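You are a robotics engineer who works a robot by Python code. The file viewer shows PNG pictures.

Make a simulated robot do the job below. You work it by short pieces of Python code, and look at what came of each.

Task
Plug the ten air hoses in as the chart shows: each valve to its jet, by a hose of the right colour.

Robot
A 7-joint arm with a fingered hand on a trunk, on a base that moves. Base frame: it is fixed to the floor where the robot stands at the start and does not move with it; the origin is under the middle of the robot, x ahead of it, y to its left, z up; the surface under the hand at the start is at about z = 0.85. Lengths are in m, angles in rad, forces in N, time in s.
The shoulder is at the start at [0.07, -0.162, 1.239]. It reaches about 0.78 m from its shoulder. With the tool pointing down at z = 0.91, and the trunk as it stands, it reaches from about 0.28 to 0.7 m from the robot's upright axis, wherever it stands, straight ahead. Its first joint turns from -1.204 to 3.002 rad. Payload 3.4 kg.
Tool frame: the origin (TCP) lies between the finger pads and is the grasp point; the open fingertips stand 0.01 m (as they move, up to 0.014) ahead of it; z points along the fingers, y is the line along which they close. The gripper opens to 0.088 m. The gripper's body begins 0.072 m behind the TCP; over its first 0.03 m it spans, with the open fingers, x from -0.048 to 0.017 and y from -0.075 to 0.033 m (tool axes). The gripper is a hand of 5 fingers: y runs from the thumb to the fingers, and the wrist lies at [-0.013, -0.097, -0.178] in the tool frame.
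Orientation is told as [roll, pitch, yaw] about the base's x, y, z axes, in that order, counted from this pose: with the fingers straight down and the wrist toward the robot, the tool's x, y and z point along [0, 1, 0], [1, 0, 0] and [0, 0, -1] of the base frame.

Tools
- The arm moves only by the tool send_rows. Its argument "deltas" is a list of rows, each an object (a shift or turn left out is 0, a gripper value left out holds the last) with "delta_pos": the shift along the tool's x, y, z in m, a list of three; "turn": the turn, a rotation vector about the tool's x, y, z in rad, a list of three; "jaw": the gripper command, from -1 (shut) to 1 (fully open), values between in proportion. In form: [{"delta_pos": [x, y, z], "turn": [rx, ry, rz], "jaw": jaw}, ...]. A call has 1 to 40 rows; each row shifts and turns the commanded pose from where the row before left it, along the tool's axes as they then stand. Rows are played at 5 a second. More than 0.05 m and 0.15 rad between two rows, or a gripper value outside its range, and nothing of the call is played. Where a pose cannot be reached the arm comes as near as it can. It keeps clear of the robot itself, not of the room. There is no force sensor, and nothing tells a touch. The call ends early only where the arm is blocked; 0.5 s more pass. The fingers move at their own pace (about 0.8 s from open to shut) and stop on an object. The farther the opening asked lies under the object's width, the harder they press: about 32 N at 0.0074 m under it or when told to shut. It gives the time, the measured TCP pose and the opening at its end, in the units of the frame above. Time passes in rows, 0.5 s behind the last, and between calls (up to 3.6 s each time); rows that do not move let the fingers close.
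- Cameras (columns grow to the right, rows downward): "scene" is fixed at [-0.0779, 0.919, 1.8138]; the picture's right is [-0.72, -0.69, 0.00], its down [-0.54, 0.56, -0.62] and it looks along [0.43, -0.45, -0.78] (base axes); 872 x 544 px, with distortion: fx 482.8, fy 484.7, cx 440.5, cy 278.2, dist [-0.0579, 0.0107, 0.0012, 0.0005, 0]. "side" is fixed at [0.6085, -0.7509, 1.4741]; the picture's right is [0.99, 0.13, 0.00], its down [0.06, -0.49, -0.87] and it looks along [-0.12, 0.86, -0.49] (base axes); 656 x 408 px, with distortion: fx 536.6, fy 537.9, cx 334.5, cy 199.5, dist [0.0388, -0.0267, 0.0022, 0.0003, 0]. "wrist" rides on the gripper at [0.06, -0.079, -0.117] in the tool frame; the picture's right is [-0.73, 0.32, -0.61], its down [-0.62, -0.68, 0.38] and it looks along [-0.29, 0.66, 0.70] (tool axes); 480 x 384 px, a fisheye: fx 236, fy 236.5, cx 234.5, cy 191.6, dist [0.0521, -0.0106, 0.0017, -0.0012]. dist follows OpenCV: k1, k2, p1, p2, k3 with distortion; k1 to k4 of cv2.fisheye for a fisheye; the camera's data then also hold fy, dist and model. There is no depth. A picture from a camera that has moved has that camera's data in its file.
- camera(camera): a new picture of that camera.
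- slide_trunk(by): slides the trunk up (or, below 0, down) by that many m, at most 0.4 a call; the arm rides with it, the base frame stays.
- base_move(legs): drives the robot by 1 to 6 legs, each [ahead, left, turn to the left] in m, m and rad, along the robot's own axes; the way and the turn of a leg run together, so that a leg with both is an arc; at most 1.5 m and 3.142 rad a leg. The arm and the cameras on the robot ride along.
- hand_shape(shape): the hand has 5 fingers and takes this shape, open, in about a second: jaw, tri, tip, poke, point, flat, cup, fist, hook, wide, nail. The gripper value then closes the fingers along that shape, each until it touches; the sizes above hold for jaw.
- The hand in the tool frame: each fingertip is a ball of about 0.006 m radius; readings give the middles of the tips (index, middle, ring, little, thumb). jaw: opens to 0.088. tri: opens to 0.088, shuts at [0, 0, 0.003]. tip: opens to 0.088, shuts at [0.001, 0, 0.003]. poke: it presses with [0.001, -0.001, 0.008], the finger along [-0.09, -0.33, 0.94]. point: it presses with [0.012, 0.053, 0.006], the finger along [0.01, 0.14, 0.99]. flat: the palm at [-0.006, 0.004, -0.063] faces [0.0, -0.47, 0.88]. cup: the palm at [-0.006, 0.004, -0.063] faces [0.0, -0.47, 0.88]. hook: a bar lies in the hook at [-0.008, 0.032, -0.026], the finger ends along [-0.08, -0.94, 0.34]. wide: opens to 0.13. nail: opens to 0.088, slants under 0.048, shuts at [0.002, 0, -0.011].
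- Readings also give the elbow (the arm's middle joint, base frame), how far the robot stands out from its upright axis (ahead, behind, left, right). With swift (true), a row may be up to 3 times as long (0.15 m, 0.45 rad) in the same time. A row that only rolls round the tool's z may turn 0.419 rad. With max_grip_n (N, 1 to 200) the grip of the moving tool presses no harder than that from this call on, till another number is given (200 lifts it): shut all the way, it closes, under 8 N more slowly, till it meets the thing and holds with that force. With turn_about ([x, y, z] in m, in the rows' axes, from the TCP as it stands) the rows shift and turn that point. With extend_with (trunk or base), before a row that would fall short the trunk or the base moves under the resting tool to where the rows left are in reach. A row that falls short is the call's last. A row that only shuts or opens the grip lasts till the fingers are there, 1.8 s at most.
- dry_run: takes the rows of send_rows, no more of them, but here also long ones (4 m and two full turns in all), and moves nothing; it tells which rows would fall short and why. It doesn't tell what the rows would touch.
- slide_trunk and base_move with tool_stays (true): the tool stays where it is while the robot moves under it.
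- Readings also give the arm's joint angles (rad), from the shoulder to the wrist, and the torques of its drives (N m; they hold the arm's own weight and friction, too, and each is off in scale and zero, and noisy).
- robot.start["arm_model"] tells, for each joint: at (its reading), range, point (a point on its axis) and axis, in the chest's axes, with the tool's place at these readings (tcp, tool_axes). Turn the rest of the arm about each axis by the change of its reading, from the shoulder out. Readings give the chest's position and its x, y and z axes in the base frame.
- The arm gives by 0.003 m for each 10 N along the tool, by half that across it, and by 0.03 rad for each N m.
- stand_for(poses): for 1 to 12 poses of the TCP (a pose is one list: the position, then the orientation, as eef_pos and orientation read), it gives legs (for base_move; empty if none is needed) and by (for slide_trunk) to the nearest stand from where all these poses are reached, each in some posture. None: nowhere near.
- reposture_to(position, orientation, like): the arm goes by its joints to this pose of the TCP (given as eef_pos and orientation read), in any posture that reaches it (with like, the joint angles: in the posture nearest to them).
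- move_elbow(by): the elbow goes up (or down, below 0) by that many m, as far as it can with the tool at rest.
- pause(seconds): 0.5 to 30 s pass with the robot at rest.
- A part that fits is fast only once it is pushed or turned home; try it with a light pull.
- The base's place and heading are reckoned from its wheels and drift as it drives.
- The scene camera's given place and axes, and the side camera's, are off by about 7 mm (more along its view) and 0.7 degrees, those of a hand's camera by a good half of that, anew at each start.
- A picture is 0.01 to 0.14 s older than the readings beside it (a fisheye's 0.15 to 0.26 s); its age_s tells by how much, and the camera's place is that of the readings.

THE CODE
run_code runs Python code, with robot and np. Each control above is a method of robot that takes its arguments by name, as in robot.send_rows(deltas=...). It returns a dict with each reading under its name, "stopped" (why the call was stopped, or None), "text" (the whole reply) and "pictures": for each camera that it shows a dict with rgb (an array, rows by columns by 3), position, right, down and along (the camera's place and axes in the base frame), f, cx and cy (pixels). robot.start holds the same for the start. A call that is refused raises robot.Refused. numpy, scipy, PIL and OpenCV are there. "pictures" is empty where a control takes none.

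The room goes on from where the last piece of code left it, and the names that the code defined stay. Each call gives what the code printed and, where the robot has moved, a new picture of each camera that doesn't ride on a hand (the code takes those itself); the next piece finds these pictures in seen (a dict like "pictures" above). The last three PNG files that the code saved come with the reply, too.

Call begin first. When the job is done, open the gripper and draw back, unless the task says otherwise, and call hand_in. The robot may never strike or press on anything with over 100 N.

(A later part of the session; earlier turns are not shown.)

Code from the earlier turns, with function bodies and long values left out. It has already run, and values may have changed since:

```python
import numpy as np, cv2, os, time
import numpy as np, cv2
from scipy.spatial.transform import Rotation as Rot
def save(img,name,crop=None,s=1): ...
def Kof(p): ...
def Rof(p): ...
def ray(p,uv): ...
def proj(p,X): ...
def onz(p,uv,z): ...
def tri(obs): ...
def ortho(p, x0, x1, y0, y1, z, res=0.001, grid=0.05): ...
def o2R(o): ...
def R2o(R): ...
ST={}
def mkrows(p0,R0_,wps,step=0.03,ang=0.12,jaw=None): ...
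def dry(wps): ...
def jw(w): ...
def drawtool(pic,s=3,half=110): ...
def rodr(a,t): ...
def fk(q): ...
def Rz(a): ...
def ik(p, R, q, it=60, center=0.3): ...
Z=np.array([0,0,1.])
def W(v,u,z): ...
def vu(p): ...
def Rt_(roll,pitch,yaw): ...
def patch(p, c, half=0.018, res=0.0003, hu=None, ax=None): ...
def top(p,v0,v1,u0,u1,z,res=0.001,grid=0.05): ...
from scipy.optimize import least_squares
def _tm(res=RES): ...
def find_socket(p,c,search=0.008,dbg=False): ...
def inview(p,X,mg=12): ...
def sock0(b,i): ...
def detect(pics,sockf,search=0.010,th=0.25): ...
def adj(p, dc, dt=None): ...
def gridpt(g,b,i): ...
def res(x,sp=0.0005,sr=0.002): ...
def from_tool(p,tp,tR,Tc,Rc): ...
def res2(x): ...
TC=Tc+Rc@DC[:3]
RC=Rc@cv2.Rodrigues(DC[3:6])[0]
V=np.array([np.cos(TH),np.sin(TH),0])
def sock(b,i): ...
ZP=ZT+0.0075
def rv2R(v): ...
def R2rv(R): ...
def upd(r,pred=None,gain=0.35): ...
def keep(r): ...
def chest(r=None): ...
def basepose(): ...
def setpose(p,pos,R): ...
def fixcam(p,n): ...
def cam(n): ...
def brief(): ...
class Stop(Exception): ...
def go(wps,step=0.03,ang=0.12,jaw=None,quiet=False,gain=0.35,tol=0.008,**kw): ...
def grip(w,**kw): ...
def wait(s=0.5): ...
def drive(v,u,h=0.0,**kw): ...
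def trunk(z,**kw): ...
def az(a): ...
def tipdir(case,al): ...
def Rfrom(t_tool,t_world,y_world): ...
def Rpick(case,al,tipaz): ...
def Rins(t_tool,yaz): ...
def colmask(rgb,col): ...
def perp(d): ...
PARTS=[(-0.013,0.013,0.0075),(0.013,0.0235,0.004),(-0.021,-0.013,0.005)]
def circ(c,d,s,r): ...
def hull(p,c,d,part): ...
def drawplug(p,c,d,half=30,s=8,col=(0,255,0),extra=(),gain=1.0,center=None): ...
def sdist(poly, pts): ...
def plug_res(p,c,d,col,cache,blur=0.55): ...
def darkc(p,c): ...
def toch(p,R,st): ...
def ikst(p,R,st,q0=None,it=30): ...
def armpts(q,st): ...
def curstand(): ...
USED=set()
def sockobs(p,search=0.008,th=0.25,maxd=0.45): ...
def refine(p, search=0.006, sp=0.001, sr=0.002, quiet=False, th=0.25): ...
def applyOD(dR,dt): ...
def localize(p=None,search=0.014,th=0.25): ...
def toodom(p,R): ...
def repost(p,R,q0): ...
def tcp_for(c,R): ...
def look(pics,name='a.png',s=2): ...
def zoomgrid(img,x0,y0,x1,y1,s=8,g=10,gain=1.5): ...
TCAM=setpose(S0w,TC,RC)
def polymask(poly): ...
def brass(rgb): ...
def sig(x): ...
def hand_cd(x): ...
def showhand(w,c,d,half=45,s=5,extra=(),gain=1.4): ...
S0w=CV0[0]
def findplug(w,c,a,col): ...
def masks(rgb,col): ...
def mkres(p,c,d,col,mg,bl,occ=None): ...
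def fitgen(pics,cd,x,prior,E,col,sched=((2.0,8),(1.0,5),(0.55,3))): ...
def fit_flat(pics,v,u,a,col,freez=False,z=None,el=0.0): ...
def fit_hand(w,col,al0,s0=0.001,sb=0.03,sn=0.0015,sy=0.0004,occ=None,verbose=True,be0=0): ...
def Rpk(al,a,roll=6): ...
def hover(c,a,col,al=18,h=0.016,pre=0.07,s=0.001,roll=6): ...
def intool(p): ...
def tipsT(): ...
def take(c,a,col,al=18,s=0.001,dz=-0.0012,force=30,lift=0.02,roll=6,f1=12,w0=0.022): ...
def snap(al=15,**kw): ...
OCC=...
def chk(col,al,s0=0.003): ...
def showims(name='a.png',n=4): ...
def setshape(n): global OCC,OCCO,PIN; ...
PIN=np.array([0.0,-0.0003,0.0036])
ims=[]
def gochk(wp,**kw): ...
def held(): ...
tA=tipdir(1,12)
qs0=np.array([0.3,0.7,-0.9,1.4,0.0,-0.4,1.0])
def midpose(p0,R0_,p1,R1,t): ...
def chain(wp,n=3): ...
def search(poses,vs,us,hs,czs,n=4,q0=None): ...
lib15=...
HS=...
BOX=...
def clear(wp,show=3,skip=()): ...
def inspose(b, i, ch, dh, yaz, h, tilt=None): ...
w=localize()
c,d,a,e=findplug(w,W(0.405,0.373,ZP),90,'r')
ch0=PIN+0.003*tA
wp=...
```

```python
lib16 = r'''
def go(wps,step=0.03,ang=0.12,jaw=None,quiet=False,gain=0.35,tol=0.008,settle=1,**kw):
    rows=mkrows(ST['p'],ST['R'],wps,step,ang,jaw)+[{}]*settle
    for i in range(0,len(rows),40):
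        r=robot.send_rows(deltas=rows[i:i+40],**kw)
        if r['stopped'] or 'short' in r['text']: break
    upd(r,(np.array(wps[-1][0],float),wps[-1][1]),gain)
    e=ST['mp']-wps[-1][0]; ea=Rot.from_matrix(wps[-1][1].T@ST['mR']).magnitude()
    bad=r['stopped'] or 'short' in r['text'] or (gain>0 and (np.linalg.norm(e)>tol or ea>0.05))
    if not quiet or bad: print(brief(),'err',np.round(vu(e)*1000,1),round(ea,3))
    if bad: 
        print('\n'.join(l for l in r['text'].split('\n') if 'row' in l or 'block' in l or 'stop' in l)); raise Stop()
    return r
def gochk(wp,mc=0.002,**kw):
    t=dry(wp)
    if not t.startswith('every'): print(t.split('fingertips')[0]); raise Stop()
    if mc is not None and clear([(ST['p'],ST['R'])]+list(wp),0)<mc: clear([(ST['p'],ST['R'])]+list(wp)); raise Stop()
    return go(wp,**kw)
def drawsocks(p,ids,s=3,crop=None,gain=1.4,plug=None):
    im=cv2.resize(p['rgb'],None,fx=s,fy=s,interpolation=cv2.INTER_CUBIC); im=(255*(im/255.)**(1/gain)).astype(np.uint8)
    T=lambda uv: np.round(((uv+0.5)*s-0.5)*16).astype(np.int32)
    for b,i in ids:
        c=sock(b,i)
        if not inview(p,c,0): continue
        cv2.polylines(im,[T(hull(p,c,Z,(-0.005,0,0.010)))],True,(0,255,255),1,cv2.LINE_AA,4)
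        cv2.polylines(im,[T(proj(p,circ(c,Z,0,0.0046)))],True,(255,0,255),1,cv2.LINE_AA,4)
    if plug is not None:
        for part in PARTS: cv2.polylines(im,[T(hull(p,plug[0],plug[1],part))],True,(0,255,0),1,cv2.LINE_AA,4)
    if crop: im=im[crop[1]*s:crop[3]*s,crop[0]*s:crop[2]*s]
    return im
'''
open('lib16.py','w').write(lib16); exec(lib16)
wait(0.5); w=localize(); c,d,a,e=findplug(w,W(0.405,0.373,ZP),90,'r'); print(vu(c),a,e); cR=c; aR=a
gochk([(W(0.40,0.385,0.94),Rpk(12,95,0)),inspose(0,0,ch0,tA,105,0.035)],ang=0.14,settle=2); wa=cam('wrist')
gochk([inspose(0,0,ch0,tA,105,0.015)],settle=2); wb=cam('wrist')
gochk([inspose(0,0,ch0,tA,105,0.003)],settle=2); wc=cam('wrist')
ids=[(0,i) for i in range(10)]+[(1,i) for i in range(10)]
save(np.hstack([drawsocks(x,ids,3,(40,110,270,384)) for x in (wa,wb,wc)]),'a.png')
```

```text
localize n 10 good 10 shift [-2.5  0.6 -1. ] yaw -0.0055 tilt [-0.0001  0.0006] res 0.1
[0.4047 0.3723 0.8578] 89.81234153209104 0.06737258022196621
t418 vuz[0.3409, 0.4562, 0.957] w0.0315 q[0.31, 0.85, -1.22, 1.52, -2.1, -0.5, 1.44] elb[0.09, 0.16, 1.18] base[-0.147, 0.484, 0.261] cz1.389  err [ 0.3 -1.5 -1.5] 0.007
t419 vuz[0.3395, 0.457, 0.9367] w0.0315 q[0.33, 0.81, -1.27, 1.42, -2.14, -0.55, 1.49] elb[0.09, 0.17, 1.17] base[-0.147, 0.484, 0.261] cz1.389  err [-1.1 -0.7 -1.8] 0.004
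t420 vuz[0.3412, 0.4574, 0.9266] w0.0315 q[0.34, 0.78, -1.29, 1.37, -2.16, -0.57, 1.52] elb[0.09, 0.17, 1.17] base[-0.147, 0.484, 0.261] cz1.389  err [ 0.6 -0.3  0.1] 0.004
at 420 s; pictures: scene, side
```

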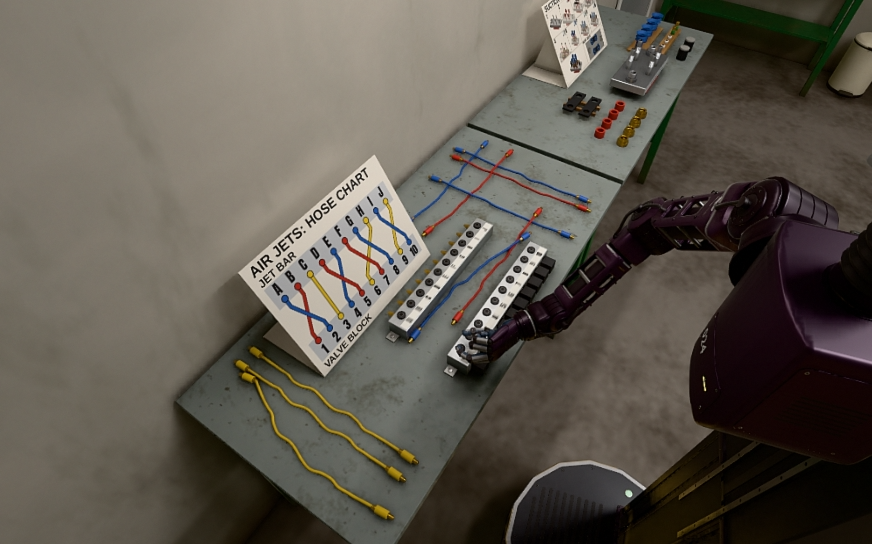

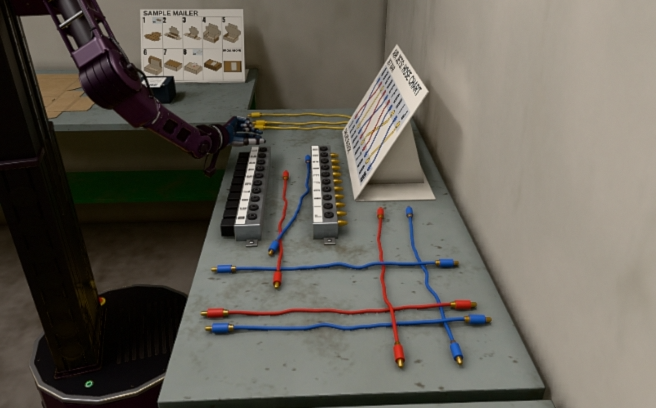

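View /workdir/runs/start0/a.png

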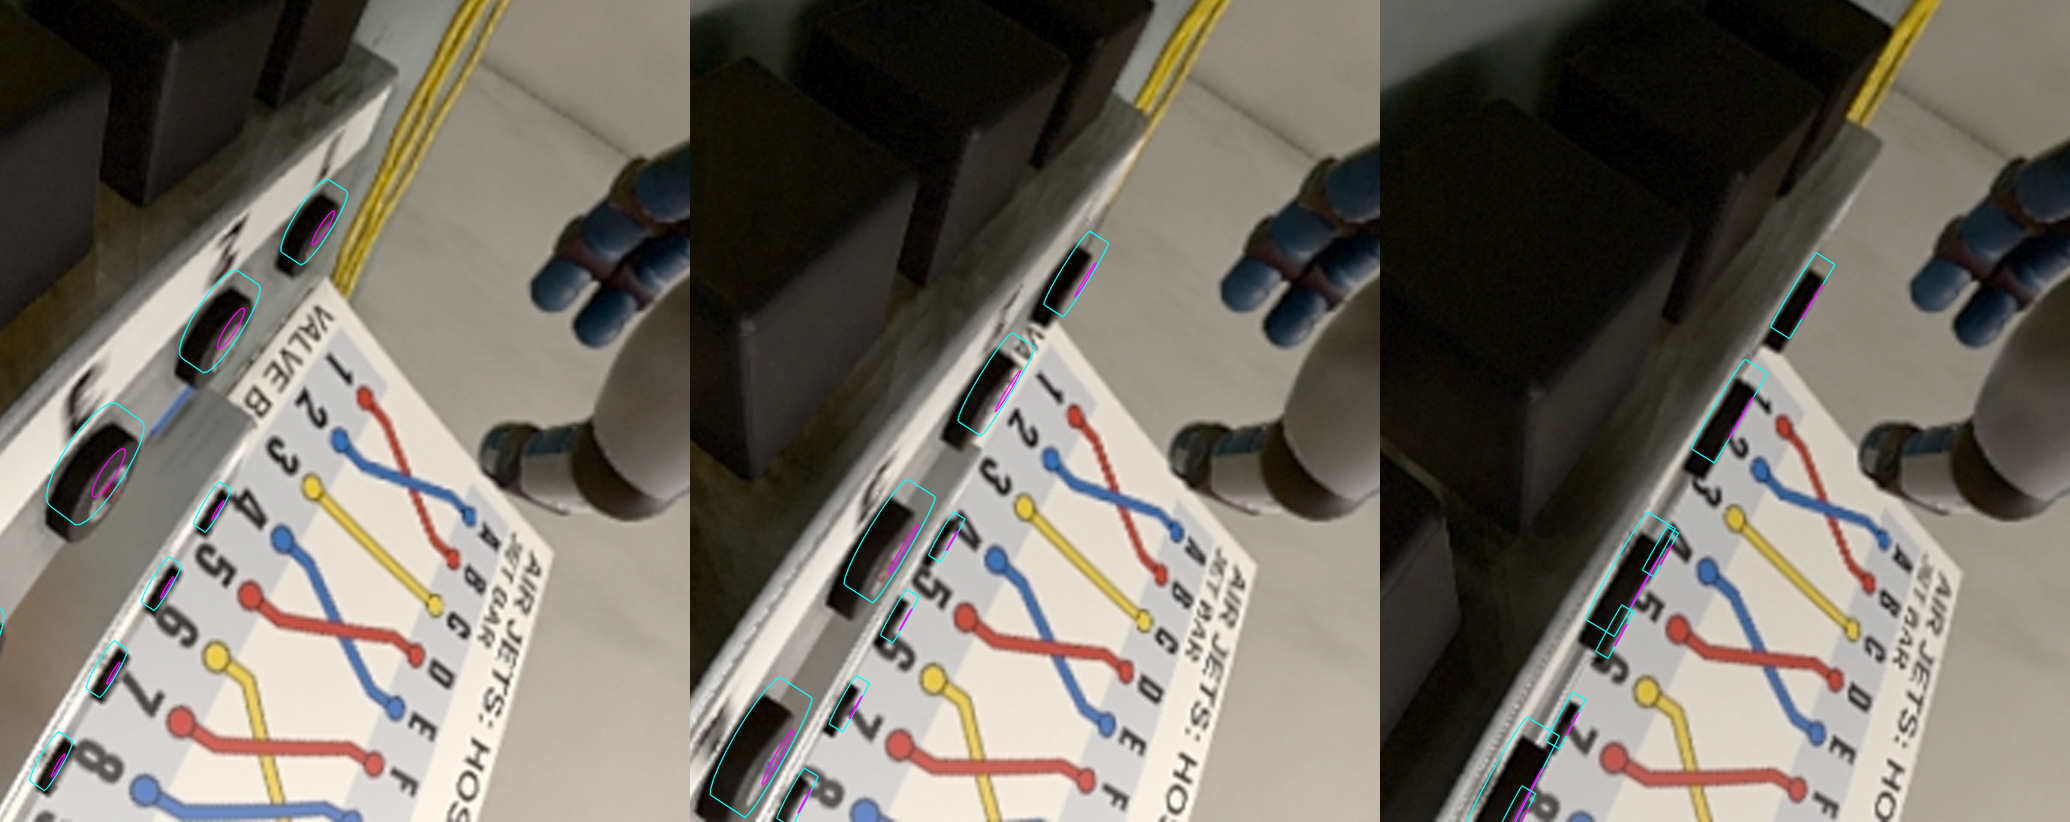

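```python
lib17 = r'''
def wallpts(p,c):
    # points on the dark side wall's outline, and a twin of each 0.6 mm outside
    e=p['position']-c; hgt=e[2]; e=e*[1,1,0]; D=np.linalg.norm(e); e/=D; t=np.cross(Z,e); r=0.010
    X=[];Y=[];Wt=[]
    for sgn in (1,-1):
        for z in (-0.001,-0.002,-0.003,-0.004):
            a=c+sgn*t*r*np.sqrt(1-(r/D)**2)+e*r*r/D+z*Z; X.append(a); Y.append(a+sgn*t*0.0006); Wt.append(1.0)
    for an in (-0.9,-0.45,0,0.45,0.9):
        a=c+r*(np.cos(an)*e+np.sin(an)*t)
        if hgt>-0.002: X.append(a-0.005*Z); Y.append(a-0.0056*Z); Wt.append(0.5)
        if hgt<0.03: X.append(a); Y.append(a+0.0006*Z); Wt.append(0.4)
        else:
            a=c+r*(-np.cos(an)*e+np.sin(an)*t); X.append(a); Y.append(a+0.0006*Z); Wt.append(0.4)
    return np.array(X),np.array(Y),np.array(Wt)
def sidefit(p,ids=None,sp=0.004,sr=0.003,coarse=9,quiet=False,maxd=0.30,plug=None):
    g=np.sqrt(p['rgb'].astype(np.float32).max(2)+2)
    if ids is None: ids=[(b,i) for b in (0,1) for i in range(10)]
    ids=[k for k in ids if inview(p,sock(*k),6) and np.linalg.norm(sock(*k)-p['position'])<maxd]
    L=[wallpts(p,sock(*k)) for k in ids]; X,Y,Wt=[np.concatenate([l[j] for l in L]) for j in range(3)]
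    near=np.concatenate([np.full(len(l[2]),np.linalg.norm(sock(*k)-p['position'])<0.19) for l,k in zip(L,ids)])
    def S(uv): return cv2.remap(g,uv[...,0].astype(np.float32),uv[...,1].astype(np.float32),cv2.INTER_LINEAR,borderMode=cv2.BORDER_REPLICATE)
    def un(q):
        uv=proj(q,X); n=proj(q,Y)-uv; n/=np.linalg.norm(n,axis=1)[:,None]; return uv,n
    z6=np.zeros(6); x=z6.copy(); uv,n=un(p)
    occ=cv2.dilate(OCC,np.ones((7,7),np.uint8))
    if plug is not None:
        for part in PARTS: cv2.fillPoly(occ,[np.round(hull(TCAM,plug[0],plug[1],part)).astype(np.int32)],1)
        occ=cv2.dilate(occ,np.ones((5,5),np.uint8))
    if coarse:
        sh=np.array([(a,b) for a in range(-coarse,coarse+1) for b in range(-coarse,coarse+1)],float)
        k=near if near.sum()>15 else np.ones(len(X),bool)
        sc=((np.clip(S(uv[k][None]+1.5*n[k]+sh[:,None])-S(uv[k][None]-1.5*n[k]+sh[:,None]),-3,3))*Wt[k]).sum(1)-0.02*(sh**2).sum(1)
        s0=sh[sc.argmax()]
        x=least_squares(lambda x:np.r_[(proj(adj(p,z6,x),X[k][::3])-uv[k][::3]-s0).ravel()/2,x[:3]/sp,x[3:]/sr],z6,x_scale=0.001,max_nfev=4).x
    for rng in (3.0,2.0,1.5):
        q=adj(p,z6,x); uv,n=un(q); ts=np.arange(-rng,rng+0.01,0.25)
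        G=S(uv[:,None]+(ts+0.7)[None,:,None]*n[:,None])-S(uv[:,None]+(ts-0.7)[None,:,None]*n[:,None])
        j=G.argmax(1); Gm=G.max(1); Gw=np.clip(G-0.6*Gm[:,None],0,None); t=(Gw*ts).sum(1)/(Gw.sum(1)+1e-9)
        ii=np.clip(np.round(uv).astype(int),[0,0],[479,383])
        ok=(Gm>0.8)&(j>0)&(j<len(ts)-1)&(occ[ii[:,1],ii[:,0]]<0.5)&(uv[:,0]>3)&(uv[:,1]>3)&(uv[:,0]<476)&(uv[:,1]<380)
        tg=(uv+t[:,None]*n)[ok]; nn=n[ok]; ww=Wt[ok]; XX=X[ok]
        f=lambda x: np.r_[(((proj(adj(p,z6,x[:6]),XX)-tg)*nn).sum(1)+x[6])*ww/0.45,x[:3]/sp,x[3:6]/sr,x[6]/0.3]
        s=least_squares(f,np.r_[x,0],loss='cauchy',f_scale=1.2,x_scale=[0.001]*6+[0.3],max_nfev=6); x=s.x[:6]
    r=s.fun[:ok.sum()]*0.45/ww; sdv=np.sqrt(np.diag(np.linalg.inv(s.jac.T@s.jac)))
    q=adj(p,z6,x); q['tp']=p['tp']+x[:3]; q['tR']=rv2R(x[3:])@p['tR']; q['fit']=(int(ok.sum()),int((abs(r)<0.6).sum()),float(sdv[:3].max())); q['dx']=x
    if not quiet: print('sidefit n',ok.sum(),'good',(abs(r)<0.6).sum(),'shift',(vu(x[:3])*1000).round(1),'rot',(vu(x[3:])*1000).round(1),'sd',(sdv[:3]*1000).round(1),'bias',round(s.x[6],2))
    return q
'''
open('lib17.py','w').write(lib17); exec(lib17)
t0=time.time(); F=[sidefit(x) for x in (wa,wb,wc)]; print((time.time()-t0)/3)
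t0=time.time(); fit_hand(wa,'r',12); print(time.time()-t0)
save(np.hstack([drawsocks(x,ids,3,(40,130,240,384)) for x in F]),'a.png')
```

```text
sidefit n 131 good 102 shift [-2.7  1.7 -0.6] rot [ 3.2  6.9 -5. ] sd [0.2 0.2 0.2] bias 0.06
sidefit n 124 good 100 shift [-3.1  3.1  1.1] rot [ 0.2 -0.3  0.1] sd [0.2 0.2 0.2] bias -0.01
sidefit n 97 good 69 shift [-3.5  2.4 -0.2] rot [ 3.5 -2.5  0.7] sd [0.2 0.2 0.2] bias -0.05
0.11608091990152995
hand s,n,y [-29.7   0.5  -0.1] al,be [-30.   -1.9] res 0.173
2.514542579650879
at 420 s; pictures: a.png
```

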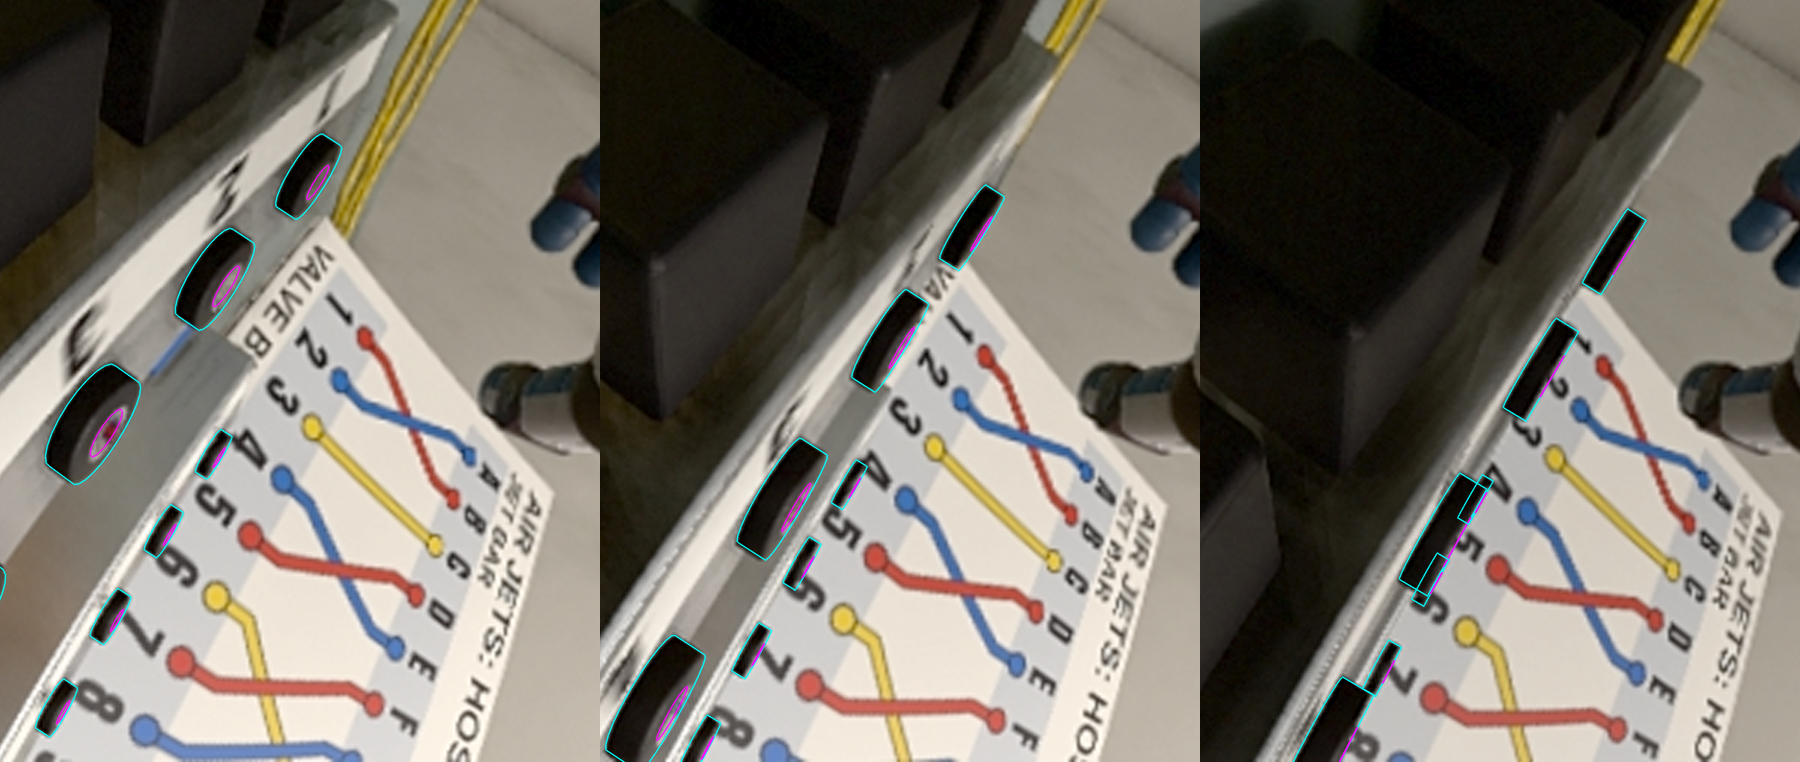

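```python
HE=[(x,f) for x,f in zip((wa,wb,wc),F)]
gochk([inspose(0,0,ch0,tA,105,0.05)])
tB=tipdir(1,45)
poses=[(W(0.36,0.38,0.96),Rins(tA,60)),(W(0.38,0.40,0.96),Rins(tB,40)),(W(0.42,0.34,0.96),Rpk(-20,70,0)),(W(0.42,0.32,0.96),Rpk(12,60,0)),(W(0.42,0.30,0.96),Rpk(12,110,0)),(W(0.42,0.33,0.96),Rpk(20,140,0)),(W(0.40,0.36,0.96),Rpk(0,165,0)),(W(0.38,0.42,0.96),Rins(tB,110)),(W(0.37,0.44,0.96),Rins(tipdir(1,20),120))]
for P_ in poses:
    try: gochk([P_],settle=3,quiet=True)
    except Stop: continue
    x=cam('wrist')
    f=sidefit(x,sr=0.005) if x['position'][2]<1.0 else refine(x,0.008,0.004,0.005)
    if f is not x: HE.append((x,f))
def hres(z):
    out=[]
    for x,f in HE:
        dR=Rz(z[6]); pred=x['tp']+z[3:6]+np.cross([0,0,z[6]],x['tp']-W(0.4,0.4,0.9))+x['tR']@(TC+z[:3])
        Rm=dR@x['tR']@RC@rv2R(z[7:10])
        er=R2rv(Rof(f)@Rm.T)
        # compare the place of the TCP
        tcp_f=f['position']-Rof(f)@(RC@rv2R(z[7:10])).T@(TC+z[:3]); tcp_m=x['tp']+z[3:6]+np.cross([0,0,z[6]],x['tp']-W(0.4,0.4,0.9))
        out+=[(tcp_f-tcp_m)/0.0007,er/0.003]
    return np.r_[np.concatenate(out),z[:3]/0.003,z[7:10]/0.004]
s=least_squares(hres,np.zeros(10),x_scale=0.001); print(s.x*1000); print(np.sqrt(np.diag(np.linalg.inv(s.jac.T@s.jac)))*1000); print((s.fun[:-6].reshape(-1,6)*[.7,.7,.7,3,3,3]).round(1))
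```

```text
t421 vuz[0.34, 0.4588, 0.9723] w0.0315 q[0.3, 0.88, -1.18, 1.6, -2.04, -0.44, 1.38] elb[0.08, 0.15, 1.19] base[-0.147, 0.484, 0.261] cz1.389  err [-0.6  1.1 -1.2] 0.006
sidefit n 111 good 100 shift [-2.   1.4 -0.6] rot [-2.6 -0.8 -0.8] sd [0.4 0.1 0.1] bias 0.22
refine n 6 good 6 shift [-1.1  1.6  0.2] rot [-2.4  0.1 -0.9] res 0.06
refine n 11 good 11 shift [-0.1 -0.2 -0.8] rot [-3.  -0.2 -0.6] res 0.09
refine n 14 good 14 shift [-0.7  0.3  0.1] rot [ 0.2  2.4 -0.5] res 0.07
refine n 12 good 12 shift [-0.6  0.3  0.4] rot [-0.9 -1.5  4.8] res 0.17
refine n 11 good 11 shift [-1.1  1.1 -0.4] rot [ 0.5 -0.9  1.4] res 0.09
refine n 9 good 9 shift [-2.6  0.6  0.1] rot [ 0.1 -5.4  0.4] res 0.15
refine n 4 good 3 shift [-2.   0.7 -0.6] rot [ 2.7  0.1 -0.8] res 0.14
sidefit n 129 good 117 shift [-3.4  1.4  0.2] rot [ 1.4 -1.   1.1] sd [0.1 0.2 0.2] bias 0.16
[ 0.2534  1.5672 -0.138  -2.251  -0.1009 -0.1755  0.546  -1.046   0.7713 -0.4588]
[0.3327 0.3454 0.383  0.2614 0.3394 0.3866 1.2824 1.2289 0.8492 0.9171]
[[ 0.2  0.  -0.4  1.   8.2 -5.1]
 [-0.5  1.4  1.3 -0.7  0.6  0.1]
 [-0.7  0.6 -0.   2.9 -1.   0.7]
 [-0.3 -0.3 -0.4 -2.5  0.  -0.8]
 [ 0.   0.3  0.3 -1.7  0.7 -0.7]
 [ 0.7  0.1 -0.8 -1.8 -1.  -0.4]
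 [ 0.   0.8  0.1  0.7  1.5 -0.5]
 [ 0.3 -0.5  0.4  0.7 -1.5  4.7]
 [ 0.2 -0.3 -0.4  1.7 -0.1  1.3]
 [-0.5 -1.2  0.1  1.5 -4.1  0.4]
 [ 1.  -0.8 -0.5  1.9  1.5 -0.7]
 [-0.3 -0.1  0.4  0.5 -0.2  1.2]]
at 441 s; pictures: scene, side
```

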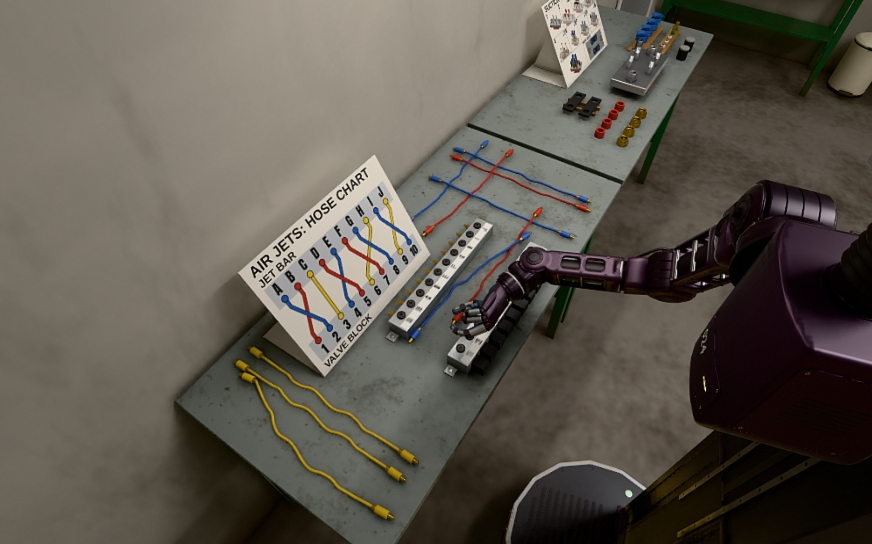

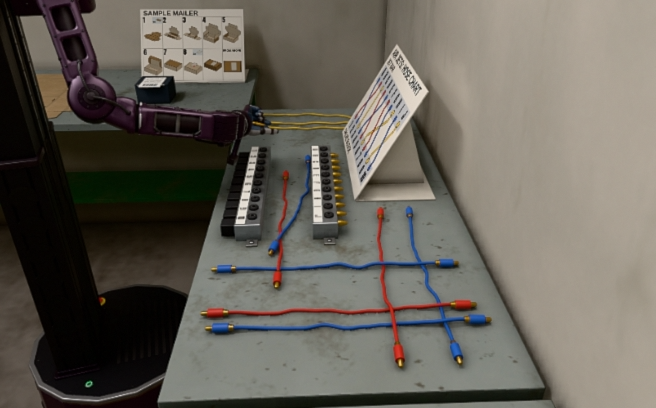

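```python
TC=TC+s.x[:3]; RC=RC@rv2R(s.x[7:10]); TCAM=setpose(S0w,TC,RC); applyOD(np.eye(3),np.r_[s.x[3:5],0])
lib18 = r'''
import time
def fitgen(pics,cd,x,prior,E,col,sched=((2.0,8),(1.0,5),(0.55,3)),nit=4):
    x=np.array(x,float); E=np.array(E,float)
    for bl,mg in sched:
        fs=[mkres(p,*cd(x),col,mg,bl) for p in pics]
        def f(x):
            c,d=cd(x); return np.r_[np.concatenate([g(c,d) for g in fs]),prior(x)]
        npri=len(prior(x))
        for it in range(nit):
            r=f(x); J=np.array([(f(x+e)-r) for e in np.diag(E)]).T
            w=1/np.sqrt(1+(r/0.6)**2); w[-npri:]=1
            dx=-np.linalg.solve(J.T@(J*w[:,None])+1e-5*np.eye(len(x)),J.T@(r*w))*1.3
            m=np.abs(dx).max()
            if m>60: dx*=60/m
            x=x+dx*E
            if m<2: break
    r=f(x); return x,float(np.sqrt(np.mean(r**2)))
def fit_hand(w,col,al0,s0=0.002,x0=None,occ=None,verbose=True,sb=0.035):
    p=dict(TCAM); p['rgb']=w['rgb']; p['occ']=OCC if occ is None else occ
    tp=w['tips']; y0=0.5*((tp[0,1]+tp[1,1])/4+tp[4,1]/2-PIN[1]) if ST['r']['shape']=='tri' else 0.0
    x=np.array([s0,0,y0,np.radians(al0),0]) if x0 is None else x0
    x,e=fitgen([p],hand_cd,x,lambda x:np.array([(x[0]-s0)/0.01,x[1]/0.002,(x[2]-y0)/0.0004,x[4]/sb]),[5e-5,5e-5,5e-5,3e-3,3e-3],col,((2.0,8),(1.0,4),(0.55,3)) if x0 is None else ((1.3,6),(0.55,3)))
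    c,d=hand_cd(x); ST['he']=e
    if verbose: print('hand s,n,y',(x[:3]*1000).round(1),'al,be',np.degrees(x[3:]).round(1),'res',round(e,3),'w',w['w'])
    return c,d,x
def belowmask(f,b,i,up=0.001):
    c=sock(b,i); e=(f['position']-c)*[1,1,0]; e/=np.linalg.norm(e); t=np.cross(Z,e)
    m=np.zeros((384,480),np.uint8); cv2.fillPoly(m,[np.round(proj(f,np.array([c+up*Z+0.02*t,c+up*Z,c+up*Z-0.02*t,c-0.03*Z-0.02*t,c-0.03*Z+0.02*t]))).astype(np.int32)],1)
    return np.maximum(OCC,m)
def measure(b,i,col,x,al=12,fix=True,coarse=6,tag=''):
    w=cam('wrist'); f=w
    if fix:
        f=sidefit(w,coarse=coarse,quiet=True,plug=hand_cd(x),maxd=0.26)
        if f['fit'][1]<25 or f['fit'][2]>0.001: print('weak socket fit',f['fit']); f=w; fix=False
    ch,dh,x=fit_hand(w,col,al,s0=x[0],x0=x,occ=belowmask(f,b,i))
    tip=f['tp']+f['tR']@(ch+0.025*dh); dw=f['tR']@dh; e=vu(tip-sock(b,i))
    print('  ',tag,'t%.1f'%ST['r']['time_s'],'tip',(e*1000).round(1),'tilt',np.degrees(vu(dw)[:2]).round(1),'fit',f.get('fit'),(vu(f['dx'][:3])*1000).round(1) if fix else '')
    if fix:
        applyOD(np.eye(3),0.7*np.r_[f['dx'][:2],0]); ST['p']=f['tp'].copy(); ST['R']=rv2R(0.5*R2rv(f['tR']@ST['R'].T))@ST['R']
    ims.append(drawsocks(f,[(b,i)],4,(155,178,245,268),plug=(f['tp']+f['tR']@ch,dw)))
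    return ch,dh,x,e,f
def showims(name='a.png',n=5):
    L=[]
    for im in ims:
        h=im.shape[0]; L+=[cv2.resize(im[:,i:i+h],(320,320),interpolation=cv2.INTER_AREA) for i in range(0,im.shape[1],h)]
    while len(L)%n and len(L)>n: L.append(L[0]*0)
    if L: save(np.vstack([np.hstack(L[i:i+n]) for i in range(0,len(L),n)]),name)
def grasp(c,a,col,al=12,s=0.002,dz=-0.003,force=11,roll=2,w0=0.022):
    Rp=Rpk(al,a,roll); g=c-s*az(a)
    go([(tcp_for(g+0.007*Z,Rp),Rp)],step=0.01,jaw=jw(w0),quiet=True,settle=0)
    go([(tcp_for(g+dz*Z,Rp),Rp)],step=0.004,gain=0,quiet=True); w1=cam('wrist'); ims.append(drawplug(w1,c,az(a),40,4,gain=1.4))
    keep(robot.send_rows(deltas=[{'jaw':-1},{'jaw':-1}],max_grip_n=6))
    go([(ST['p']+0.004*Z,Rp),(ST['p']+0.018*Z,Rp)],step=0.008,max_grip_n=force,quiet=True,settle=0); w3=cam('wrist')
    ch,dh,x=fit_hand(w3,col,al,s0=s); ims.append(showhand(w3,ch,dh,40,4)); print('   t%.1f'%ST['r']['time_s'],tipsT())
    ok=ST['r']['grip_width']>0.008 and ST['he']<0.25 and abs(x[1])<0.0035 and abs(x[4])<0.12 and abs(np.degrees(x[3])-al)<10
    return ok,x
def aim(b,i,x,yaz,h,almin=11,almax=35):
    ch,dh=hand_cd(x); al=float(np.clip(np.degrees(x[3]),almin,almax)); be=x[4]
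    d=np.array([np.cos(np.radians(al))*np.cos(be),np.sin(be),np.sin(np.radians(al))*np.cos(be)])
    R=Rins(d,yaz); return sock(b,i)+h*Z-R@(ch+0.025*dh),R
def approach(b,i,col,x,yaz,via):
    go(list(via)+[aim(b,i,x,yaz,0.035),aim(b,i,x,yaz,0.016)+(0.012,)],step=0.03,ang=0.13,quiet=True,settle=1)
    assert ST['r']['grip_width']>0.007,'plug lost'
    ch,dh,x,e,f=measure(b,i,col,x,tag='hover',coarse=8)
    assert ST['he']<0.28 and 'fit' in f,'bad fit'
    for k in range(3):
        go([aim(b,i,x,yaz,0.003)],step=0.008,quiet=True,settle=1,gain=0)
        ch,dh,x,e,f=measure(b,i,col,x,tag='near',coarse=3)
        if np.hypot(e[0],e[1])<0.0009: break
    return x,e
def push(b,i,col,x,yaz,depth=0.014,**kw):
    p0,R=aim(b,i,x,yaz,0.001); 
    go([(p0,ST['R']),(p0-(depth+0.001)*Z,ST['R'])],step=0.003,quiet=True,gain=0,**kw)
    print('   pushed: lag',(vu(ST['mp']-ST['p'])*1000).round(1),tipsT(),ST['r']['joint torques'])
    return measure(b,i,col,x,fix=False,tag='pushed')
'''
open('lib18.py','w').write(lib18); exec(lib18)
PIN=np.array([0.0,0.0,0.0034])
go([(W(0.36,0.42,1.0),ST['R'])])
repost(W(0.42,0.32,0.97),Rpk(12,90,0),[0.6,0.9,-1.0,1.5,0.5,-0.6,1.0]); wait(0.6)
w=localize(); t0=time.time(); c,d,a,e=findplug(w,cR,90,'r'); print(vu(c),a,e,time.time()-t0)
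c2,a2,e,w1=hover(c,a,'r',al=12,roll=2,h=0.016,s=0.002,pre=0.05)
save(drawplug(w1,c2,az(a2),50,5),'a.png')
```

```text
t442 vuz[0.3599, 0.4216, 0.9976] w0.0315 q[-0.03, 0.54, -0.06, 1.53, 1.84, -0.91, -2.84] elb[0.01, 0.2, 1.12] base[-0.149, 0.484, 0.261] cz1.388  err [-0.1  1.6 -2.4] 0.003
like [ 0.59  1.05 -1.07  1.56  0.61 -0.63  1.13] 0.78
repost t446 vuz[0.4202, 0.3193, 0.9697] w0.0315 q[0.56, 1.02, -1.01, 1.56, 0.62, -0.67, 1.09] elb[0.13, 0.13, 1.24] base[-0.149, 0.484, 0.261] cz1.387 
localize n 10 good 10 shift [ 0.2  0.7 -0.7] yaw -0.0003 tilt [0.001  0.0004] res 0.13
[0.4045 0.3721 0.8578] 89.718834801882 0.07432395283318752 0.15848016738891602
t448 vuz[0.4039, 0.3707, 0.877] w0.0315 q[0.44, 0.76, -0.99, 1.32, 0.26, -0.55, 1.25] elb[0.12, 0.19, 1.17] base[-0.149, 0.485, 0.261] cz1.390  err [-0.5  1.3 -0.1] 0.008
plug [0.404  0.3728 0.8578] 90.4 res 0.07 moved [-0.6  0.7 -0. ]
at 448 s; pictures: scene, side, a.png
```

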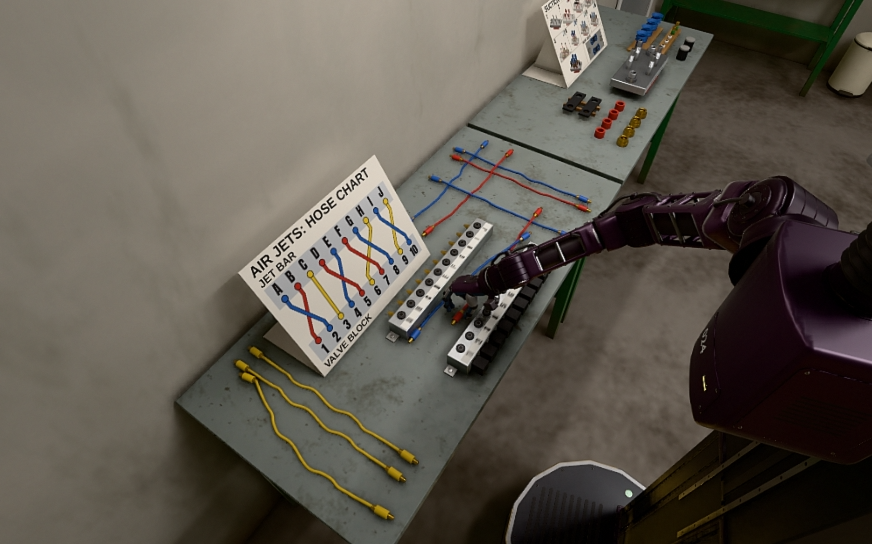

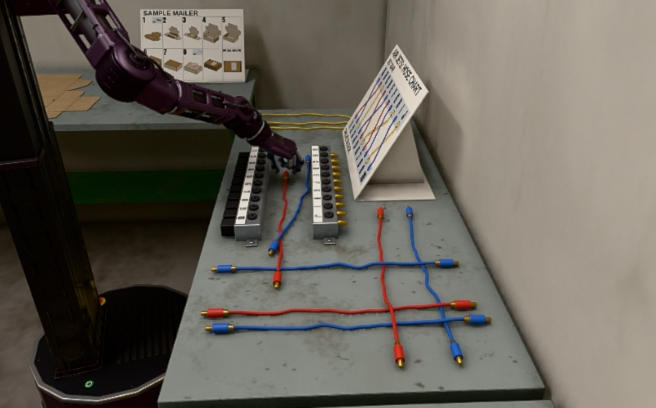

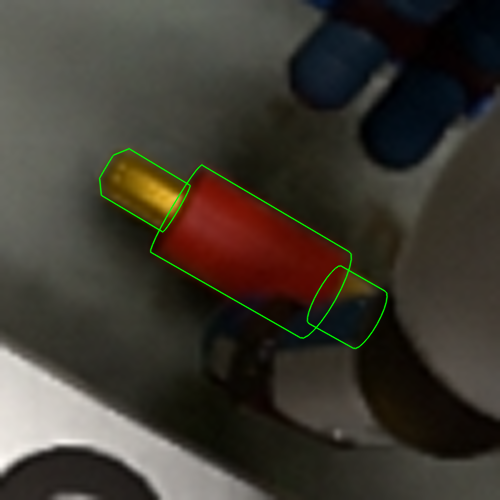

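```python
ims=[]
try:
    ok,x=grasp(c2,a2,'r'); assert ok,'bad grasp'
    x,e=approach(0,0,'r',x,105,[(W(0.40,0.385,0.93),Rpk(12,97,0))])
    if np.hypot(e[0],e[1])<0.0015: ch,dh,x,e,f=push(0,0,'r',x,105)
finally: showims()
```

```text
hand s,n,y [ 1.3 -0.1 -0.2] al,be [12.7  0.5] res 0.057 w 0.013
   t451.8 [[7.7, 11.8, 2.8], [-7.0, 12.3, 1.3], [0.5, -12.7, 2.3]]
Traceback (most recent call last):
  File "code76", line 5, in <module>
    x,e=approach(0,0,'r',x,105,[(W(0.40,0.385,0.93),Rpk(12,97,0))])
        ~~~~~~~~^^^^^^^^^^^^^^^^^^^^^^^^^^^^^^^^^^^^^^^^^^^^^^^^^^^
AssertionError: plug lost
at 456 s; pictures: scene, side, a.png
```

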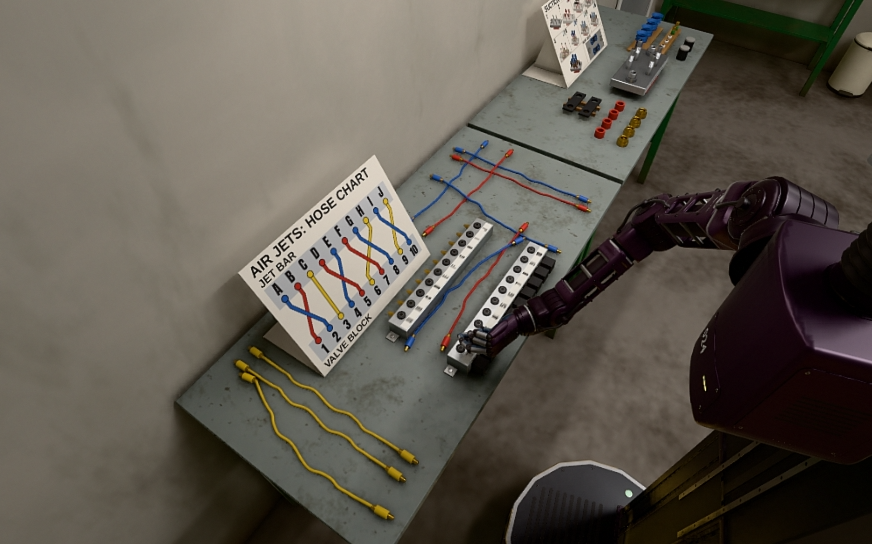

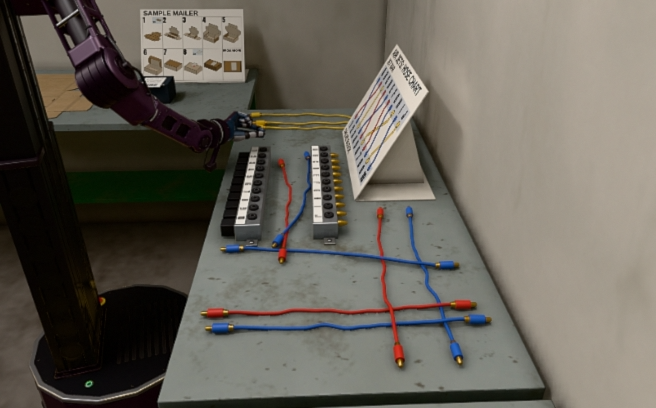

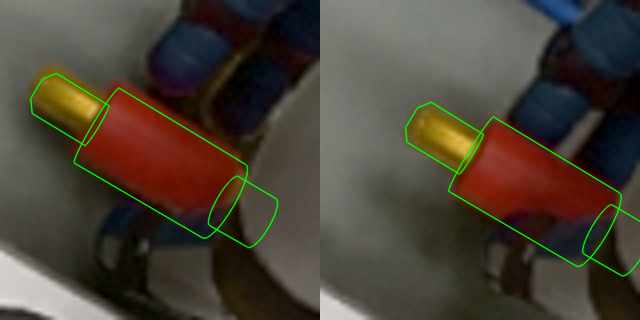

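```python
grip(0.03)
go([(ST['p']+0.10*Z,ST['R'])])
o=search(chain([(W(0.316,0.704,0.86),Rpk(12,180,0)),(W(0.33,0.70,0.94),Rpk(12,180,0)),(W(0.36,0.68,0.95),Rins(tA,100))]),[-0.12,-0.05,0.02],[0.45,0.53,0.6],[0.4,0.7,1.0],[1.36,1.44],q0=np.array([0.6,0.8,-1.6,1.3,0.0,0.3,1.0]))
st=o[0][1]; qq=o[0][2][0]
trunk(st[3]); drive(*st[:3])
repost(W(0.36,0.70,0.98),Rpk(12,180,0),qq); wait(0.6)
w=cam('wrist'); c,d,a,e=findplug(w,W(0.316,0.704,ZP),180,'y'); print(vu(c),a,e)
c2,a2,e,w1=hover(c,a,'y',al=12,roll=2,h=0.016,s=0.002,pre=0.05)
save(np.hstack([drawplug(w,c,d,50,4),drawplug(w1,c2,az(a2),50,4)]),'a.png')
```

```text
t459 vuz[0.3439, 0.4578, 1.0385] w0.0297 q[0.15, 0.96, -0.87, 1.87, -1.77, -0.19, 1.09] elb[0.06, 0.12, 1.2] base[-0.149, 0.485, 0.261] cz1.390  err [2.3 0.1 0.1] 0.003
0.57 [-0.12  0.6   1.    1.44] [[0.4, 1.0, -1.6, 1.1, 0.1, 0.4, 1.1], [-0.2, 1.2, -0.8, 1.7, -0.4, -0.2, 1.0], [-0.4, 0.7, -0.5, 1.4, -1.8, -0.8, 1.2]] [[0.3, 0.51, 1.27], [0.17, 0.4, 1.21]]
0.48 [-0.05  0.6   1.    1.44] [[0.2, 1.0, -1.4, 1.4, 0.1, 0.1, 1.0], [-0.3, 1.1, -0.7, 1.9, -0.4, -0.4, 1.0], [-0.5, 0.6, -0.6, 1.5, -1.8, -0.9, 1.0]] [[0.36, 0.48, 1.26], [0.21, 0.39, 1.21]]
0.42 [-0.12  0.53  0.7   1.44] [[0.8, 0.5, -2.0, 0.8, -0.1, 0.4, 1.5], [1.1, 0.8, -2.1, 1.6, -0.3, -0.4, 1.3], [0.4, 0.7, -1.5, 1.3, -1.3, -1.0, 1.0]] [[0.28, 0.49, 1.25], [0.22, 0.39, 1.2]]
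0.41 [0.02 0.6  1.   1.44] [[0.0, 1.0, -1.1, 1.6, 0.0, -0.1, 0.9], [-0.4, 1.0, -0.8, 2.1, -0.5, -0.6, 0.9], [-0.6, 0.5, -0.6, 1.6, -1.9, -1.0, 0.9]] [[0.4, 0.46, 1.24], [0.24, 0.39, 1.2]]
trunk t460 vuz[0.3427, 0.457, 1.0885] w0.0297 q[0.15, 0.96, -0.88, 1.86, -1.78, -0.2, 1.11] elb[0.06, 0.13, 1.25] base[-0.149, 0.485, 0.261] cz1.439 
drive t463 vuz[0.2656, 0.906, 1.0885] w0.0297 q[0.15, 0.96, -0.87, 1.87, -1.78, -0.2, 1.1] elb[0.28, 0.48, 1.25] base[-0.121, 0.598, 0.993] cz1.439 
like [ 0.74  1.32 -1.67  1.47 -0.35  0.37  1.61] 0.9
repost t466 vuz[0.3601, 0.7001, 0.9794] w0.0297 q[0.71, 1.32, -1.62, 1.48, -0.44, 0.36, 1.69] elb[0.33, 0.46, 1.36] base[-0.121, 0.597, 0.993] cz1.440 
[0.3131 0.7014 0.8578] 179.86635672407985 0.14533538788479747
t468 vuz[0.3174, 0.7014, 0.8776] w0.0297 q[0.33, 1.04, -1.34, 1.19, -0.21, 0.37, 1.29] elb[0.3, 0.48, 1.27] base[-0.121, 0.597, 0.993] cz1.440  err [1.6 0.2 0.5] 0.003
plug [0.3126 0.6992 0.8578] 180.7 res 0.125 moved [-0.4 -2.2 -0. ]
at 468 s; pictures: scene, side, a.png
```

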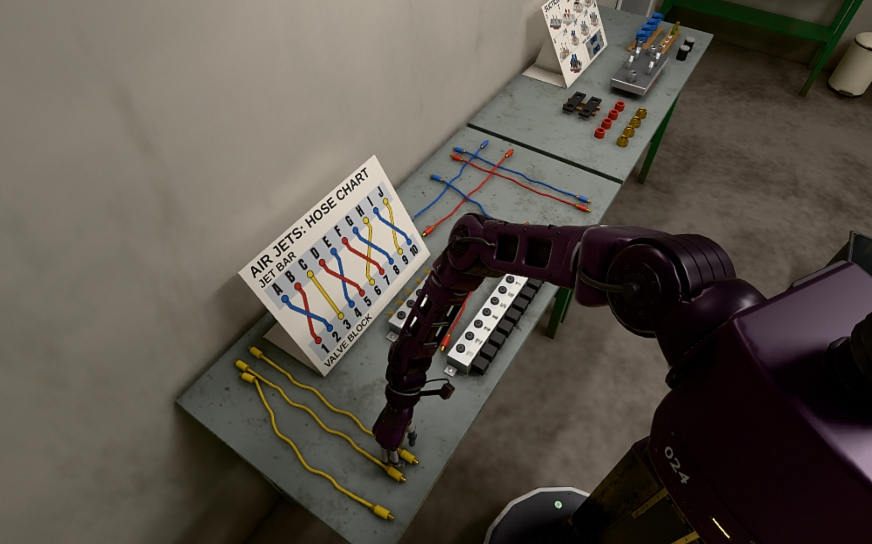

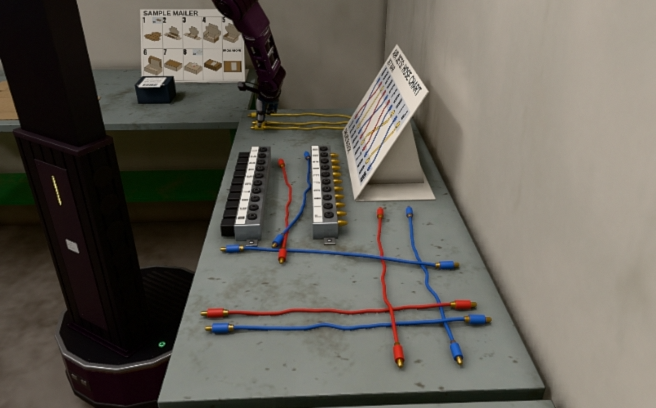

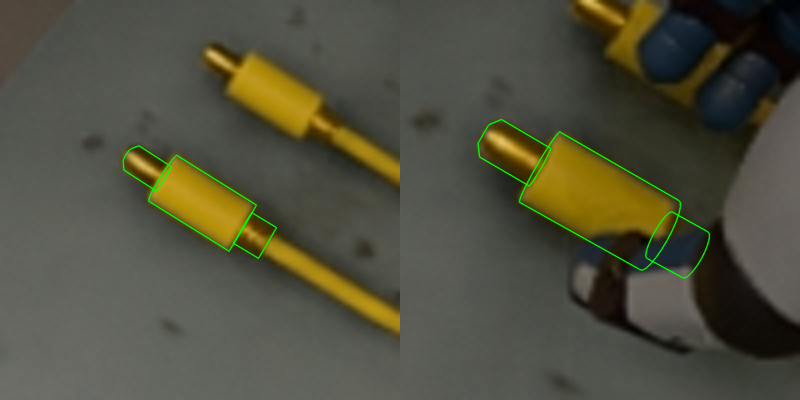

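```python
ims=[];FR=[]
ok,x=grasp(c2,a2,'y'); assert ok
def rec(tag): 
    w=cam('wrist'); FR.append((tag,ST['r']['time_s'],w,cam('side'),tipsT()))
    return ST['r']['grip_width']>0.0092
steps=[(W(0.325,0.70,0.92),Rpk(12,180,0))]+[(W(0.325+0.0005*k,0.70,0.92+0.0003*k),Rpk(12-k,180,0)) for k in (15,30,45,60,75,90)]
for k,P_ in enumerate(steps):
    go([P_],quiet=True,ang=0.135,settle=0)
    if not rec(k): break
# back down
if ST['r']['grip_width']>0.005:
    go([(W(0.325,0.70,0.92),Rpk(12,180,0))],quiet=True,ang=0.14,settle=0); rec('back')
    go([(W(0.318,0.70,0.865),Rpk(12,180,0))],quiet=True,settle=0,step=0.02)
grip(0.03)
for tag,t,w,sd,tp in FR:
    print(tag,t,tp,end=' '); ch,dh,x=fit_hand(w,'y',12,x0=x); ims.append(showhand(w,ch,dh,40,4))
showims()
save(np.hstack([drawplug(sd,w['tp']+0.06*V,None,50,3,gain=1.5) for tag,t,w,sd,tp in FR[1:7]]),'b.png')
```

```text
hand s,n,y [ 1.1  0.1 -0.2] al,be [18.1 -3. ] res 0.128 w 0.0103
   t471.9 [[6.0, 10.1, 3.7], [-7.0, 12.2, 2.7], [-0.3, -11.7, 1.3]]
0 472.8 [[6.0, 10.1, 3.7], [-7.1, 10.6, 2.3], [0.3, -12.2, 1.9]] hand s,n,y [ 2.4 -0.4 -0.5] al,be [ 9.7 -0.6] res 0.34 w 0.0102
1 473.7 [[6.6, 9.2, 3.7], [-7.1, 10.6, 2.3], [0.3, -12.2, 1.9]] hand s,n,y [ 4.2  0.1 -0.6] al,be [11.3  0.6] res 0.35 w 0.0102
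2 474.6 [[6.6, 9.2, 3.7], [-7.1, 10.6, 2.3], [0.3, -12.2, 1.9]] hand s,n,y [ 1.7  0.2 -0.7] al,be [15.8 -0.7] res 0.181 w 0.0102
3 475.7 [[6.6, 9.2, 3.7], [-7.1, 10.6, 2.3], [0.3, -12.2, 1.9]] hand s,n,y [ 2.8  0.4 -0.7] al,be [18.8 -0.4] res 0.33 w 0.0102
4 476.4 [[6.6, 9.2, 3.7], [-7.1, 10.6, 2.3], [0.3, -12.2, 1.9]] hand s,n,y [ 1.9  0.9 -0.6] al,be [19.4  3.1] res 0.166 w 0.0103
5 478.8 [[7.1, 9.1, 2.9], [-7.1, 10.6, 2.3], [0.3, -12.2, 1.9]] hand s,n,y [ 1.2  1.5 -0.6] al,be [ 4.5 -1. ] res 0.093 w 0.0103
6 481.3 [[7.2, 5.0, 3.4], [-8.0, 6.5, 1.9], [-0.2, -3.9, 0.3]] hand s,n,y [-12.4   9.1   0.1] al,be [-10.2   1.2] res 0.63 w 0.0027
at 483 s; pictures: scene, side, a.png, b.png
```

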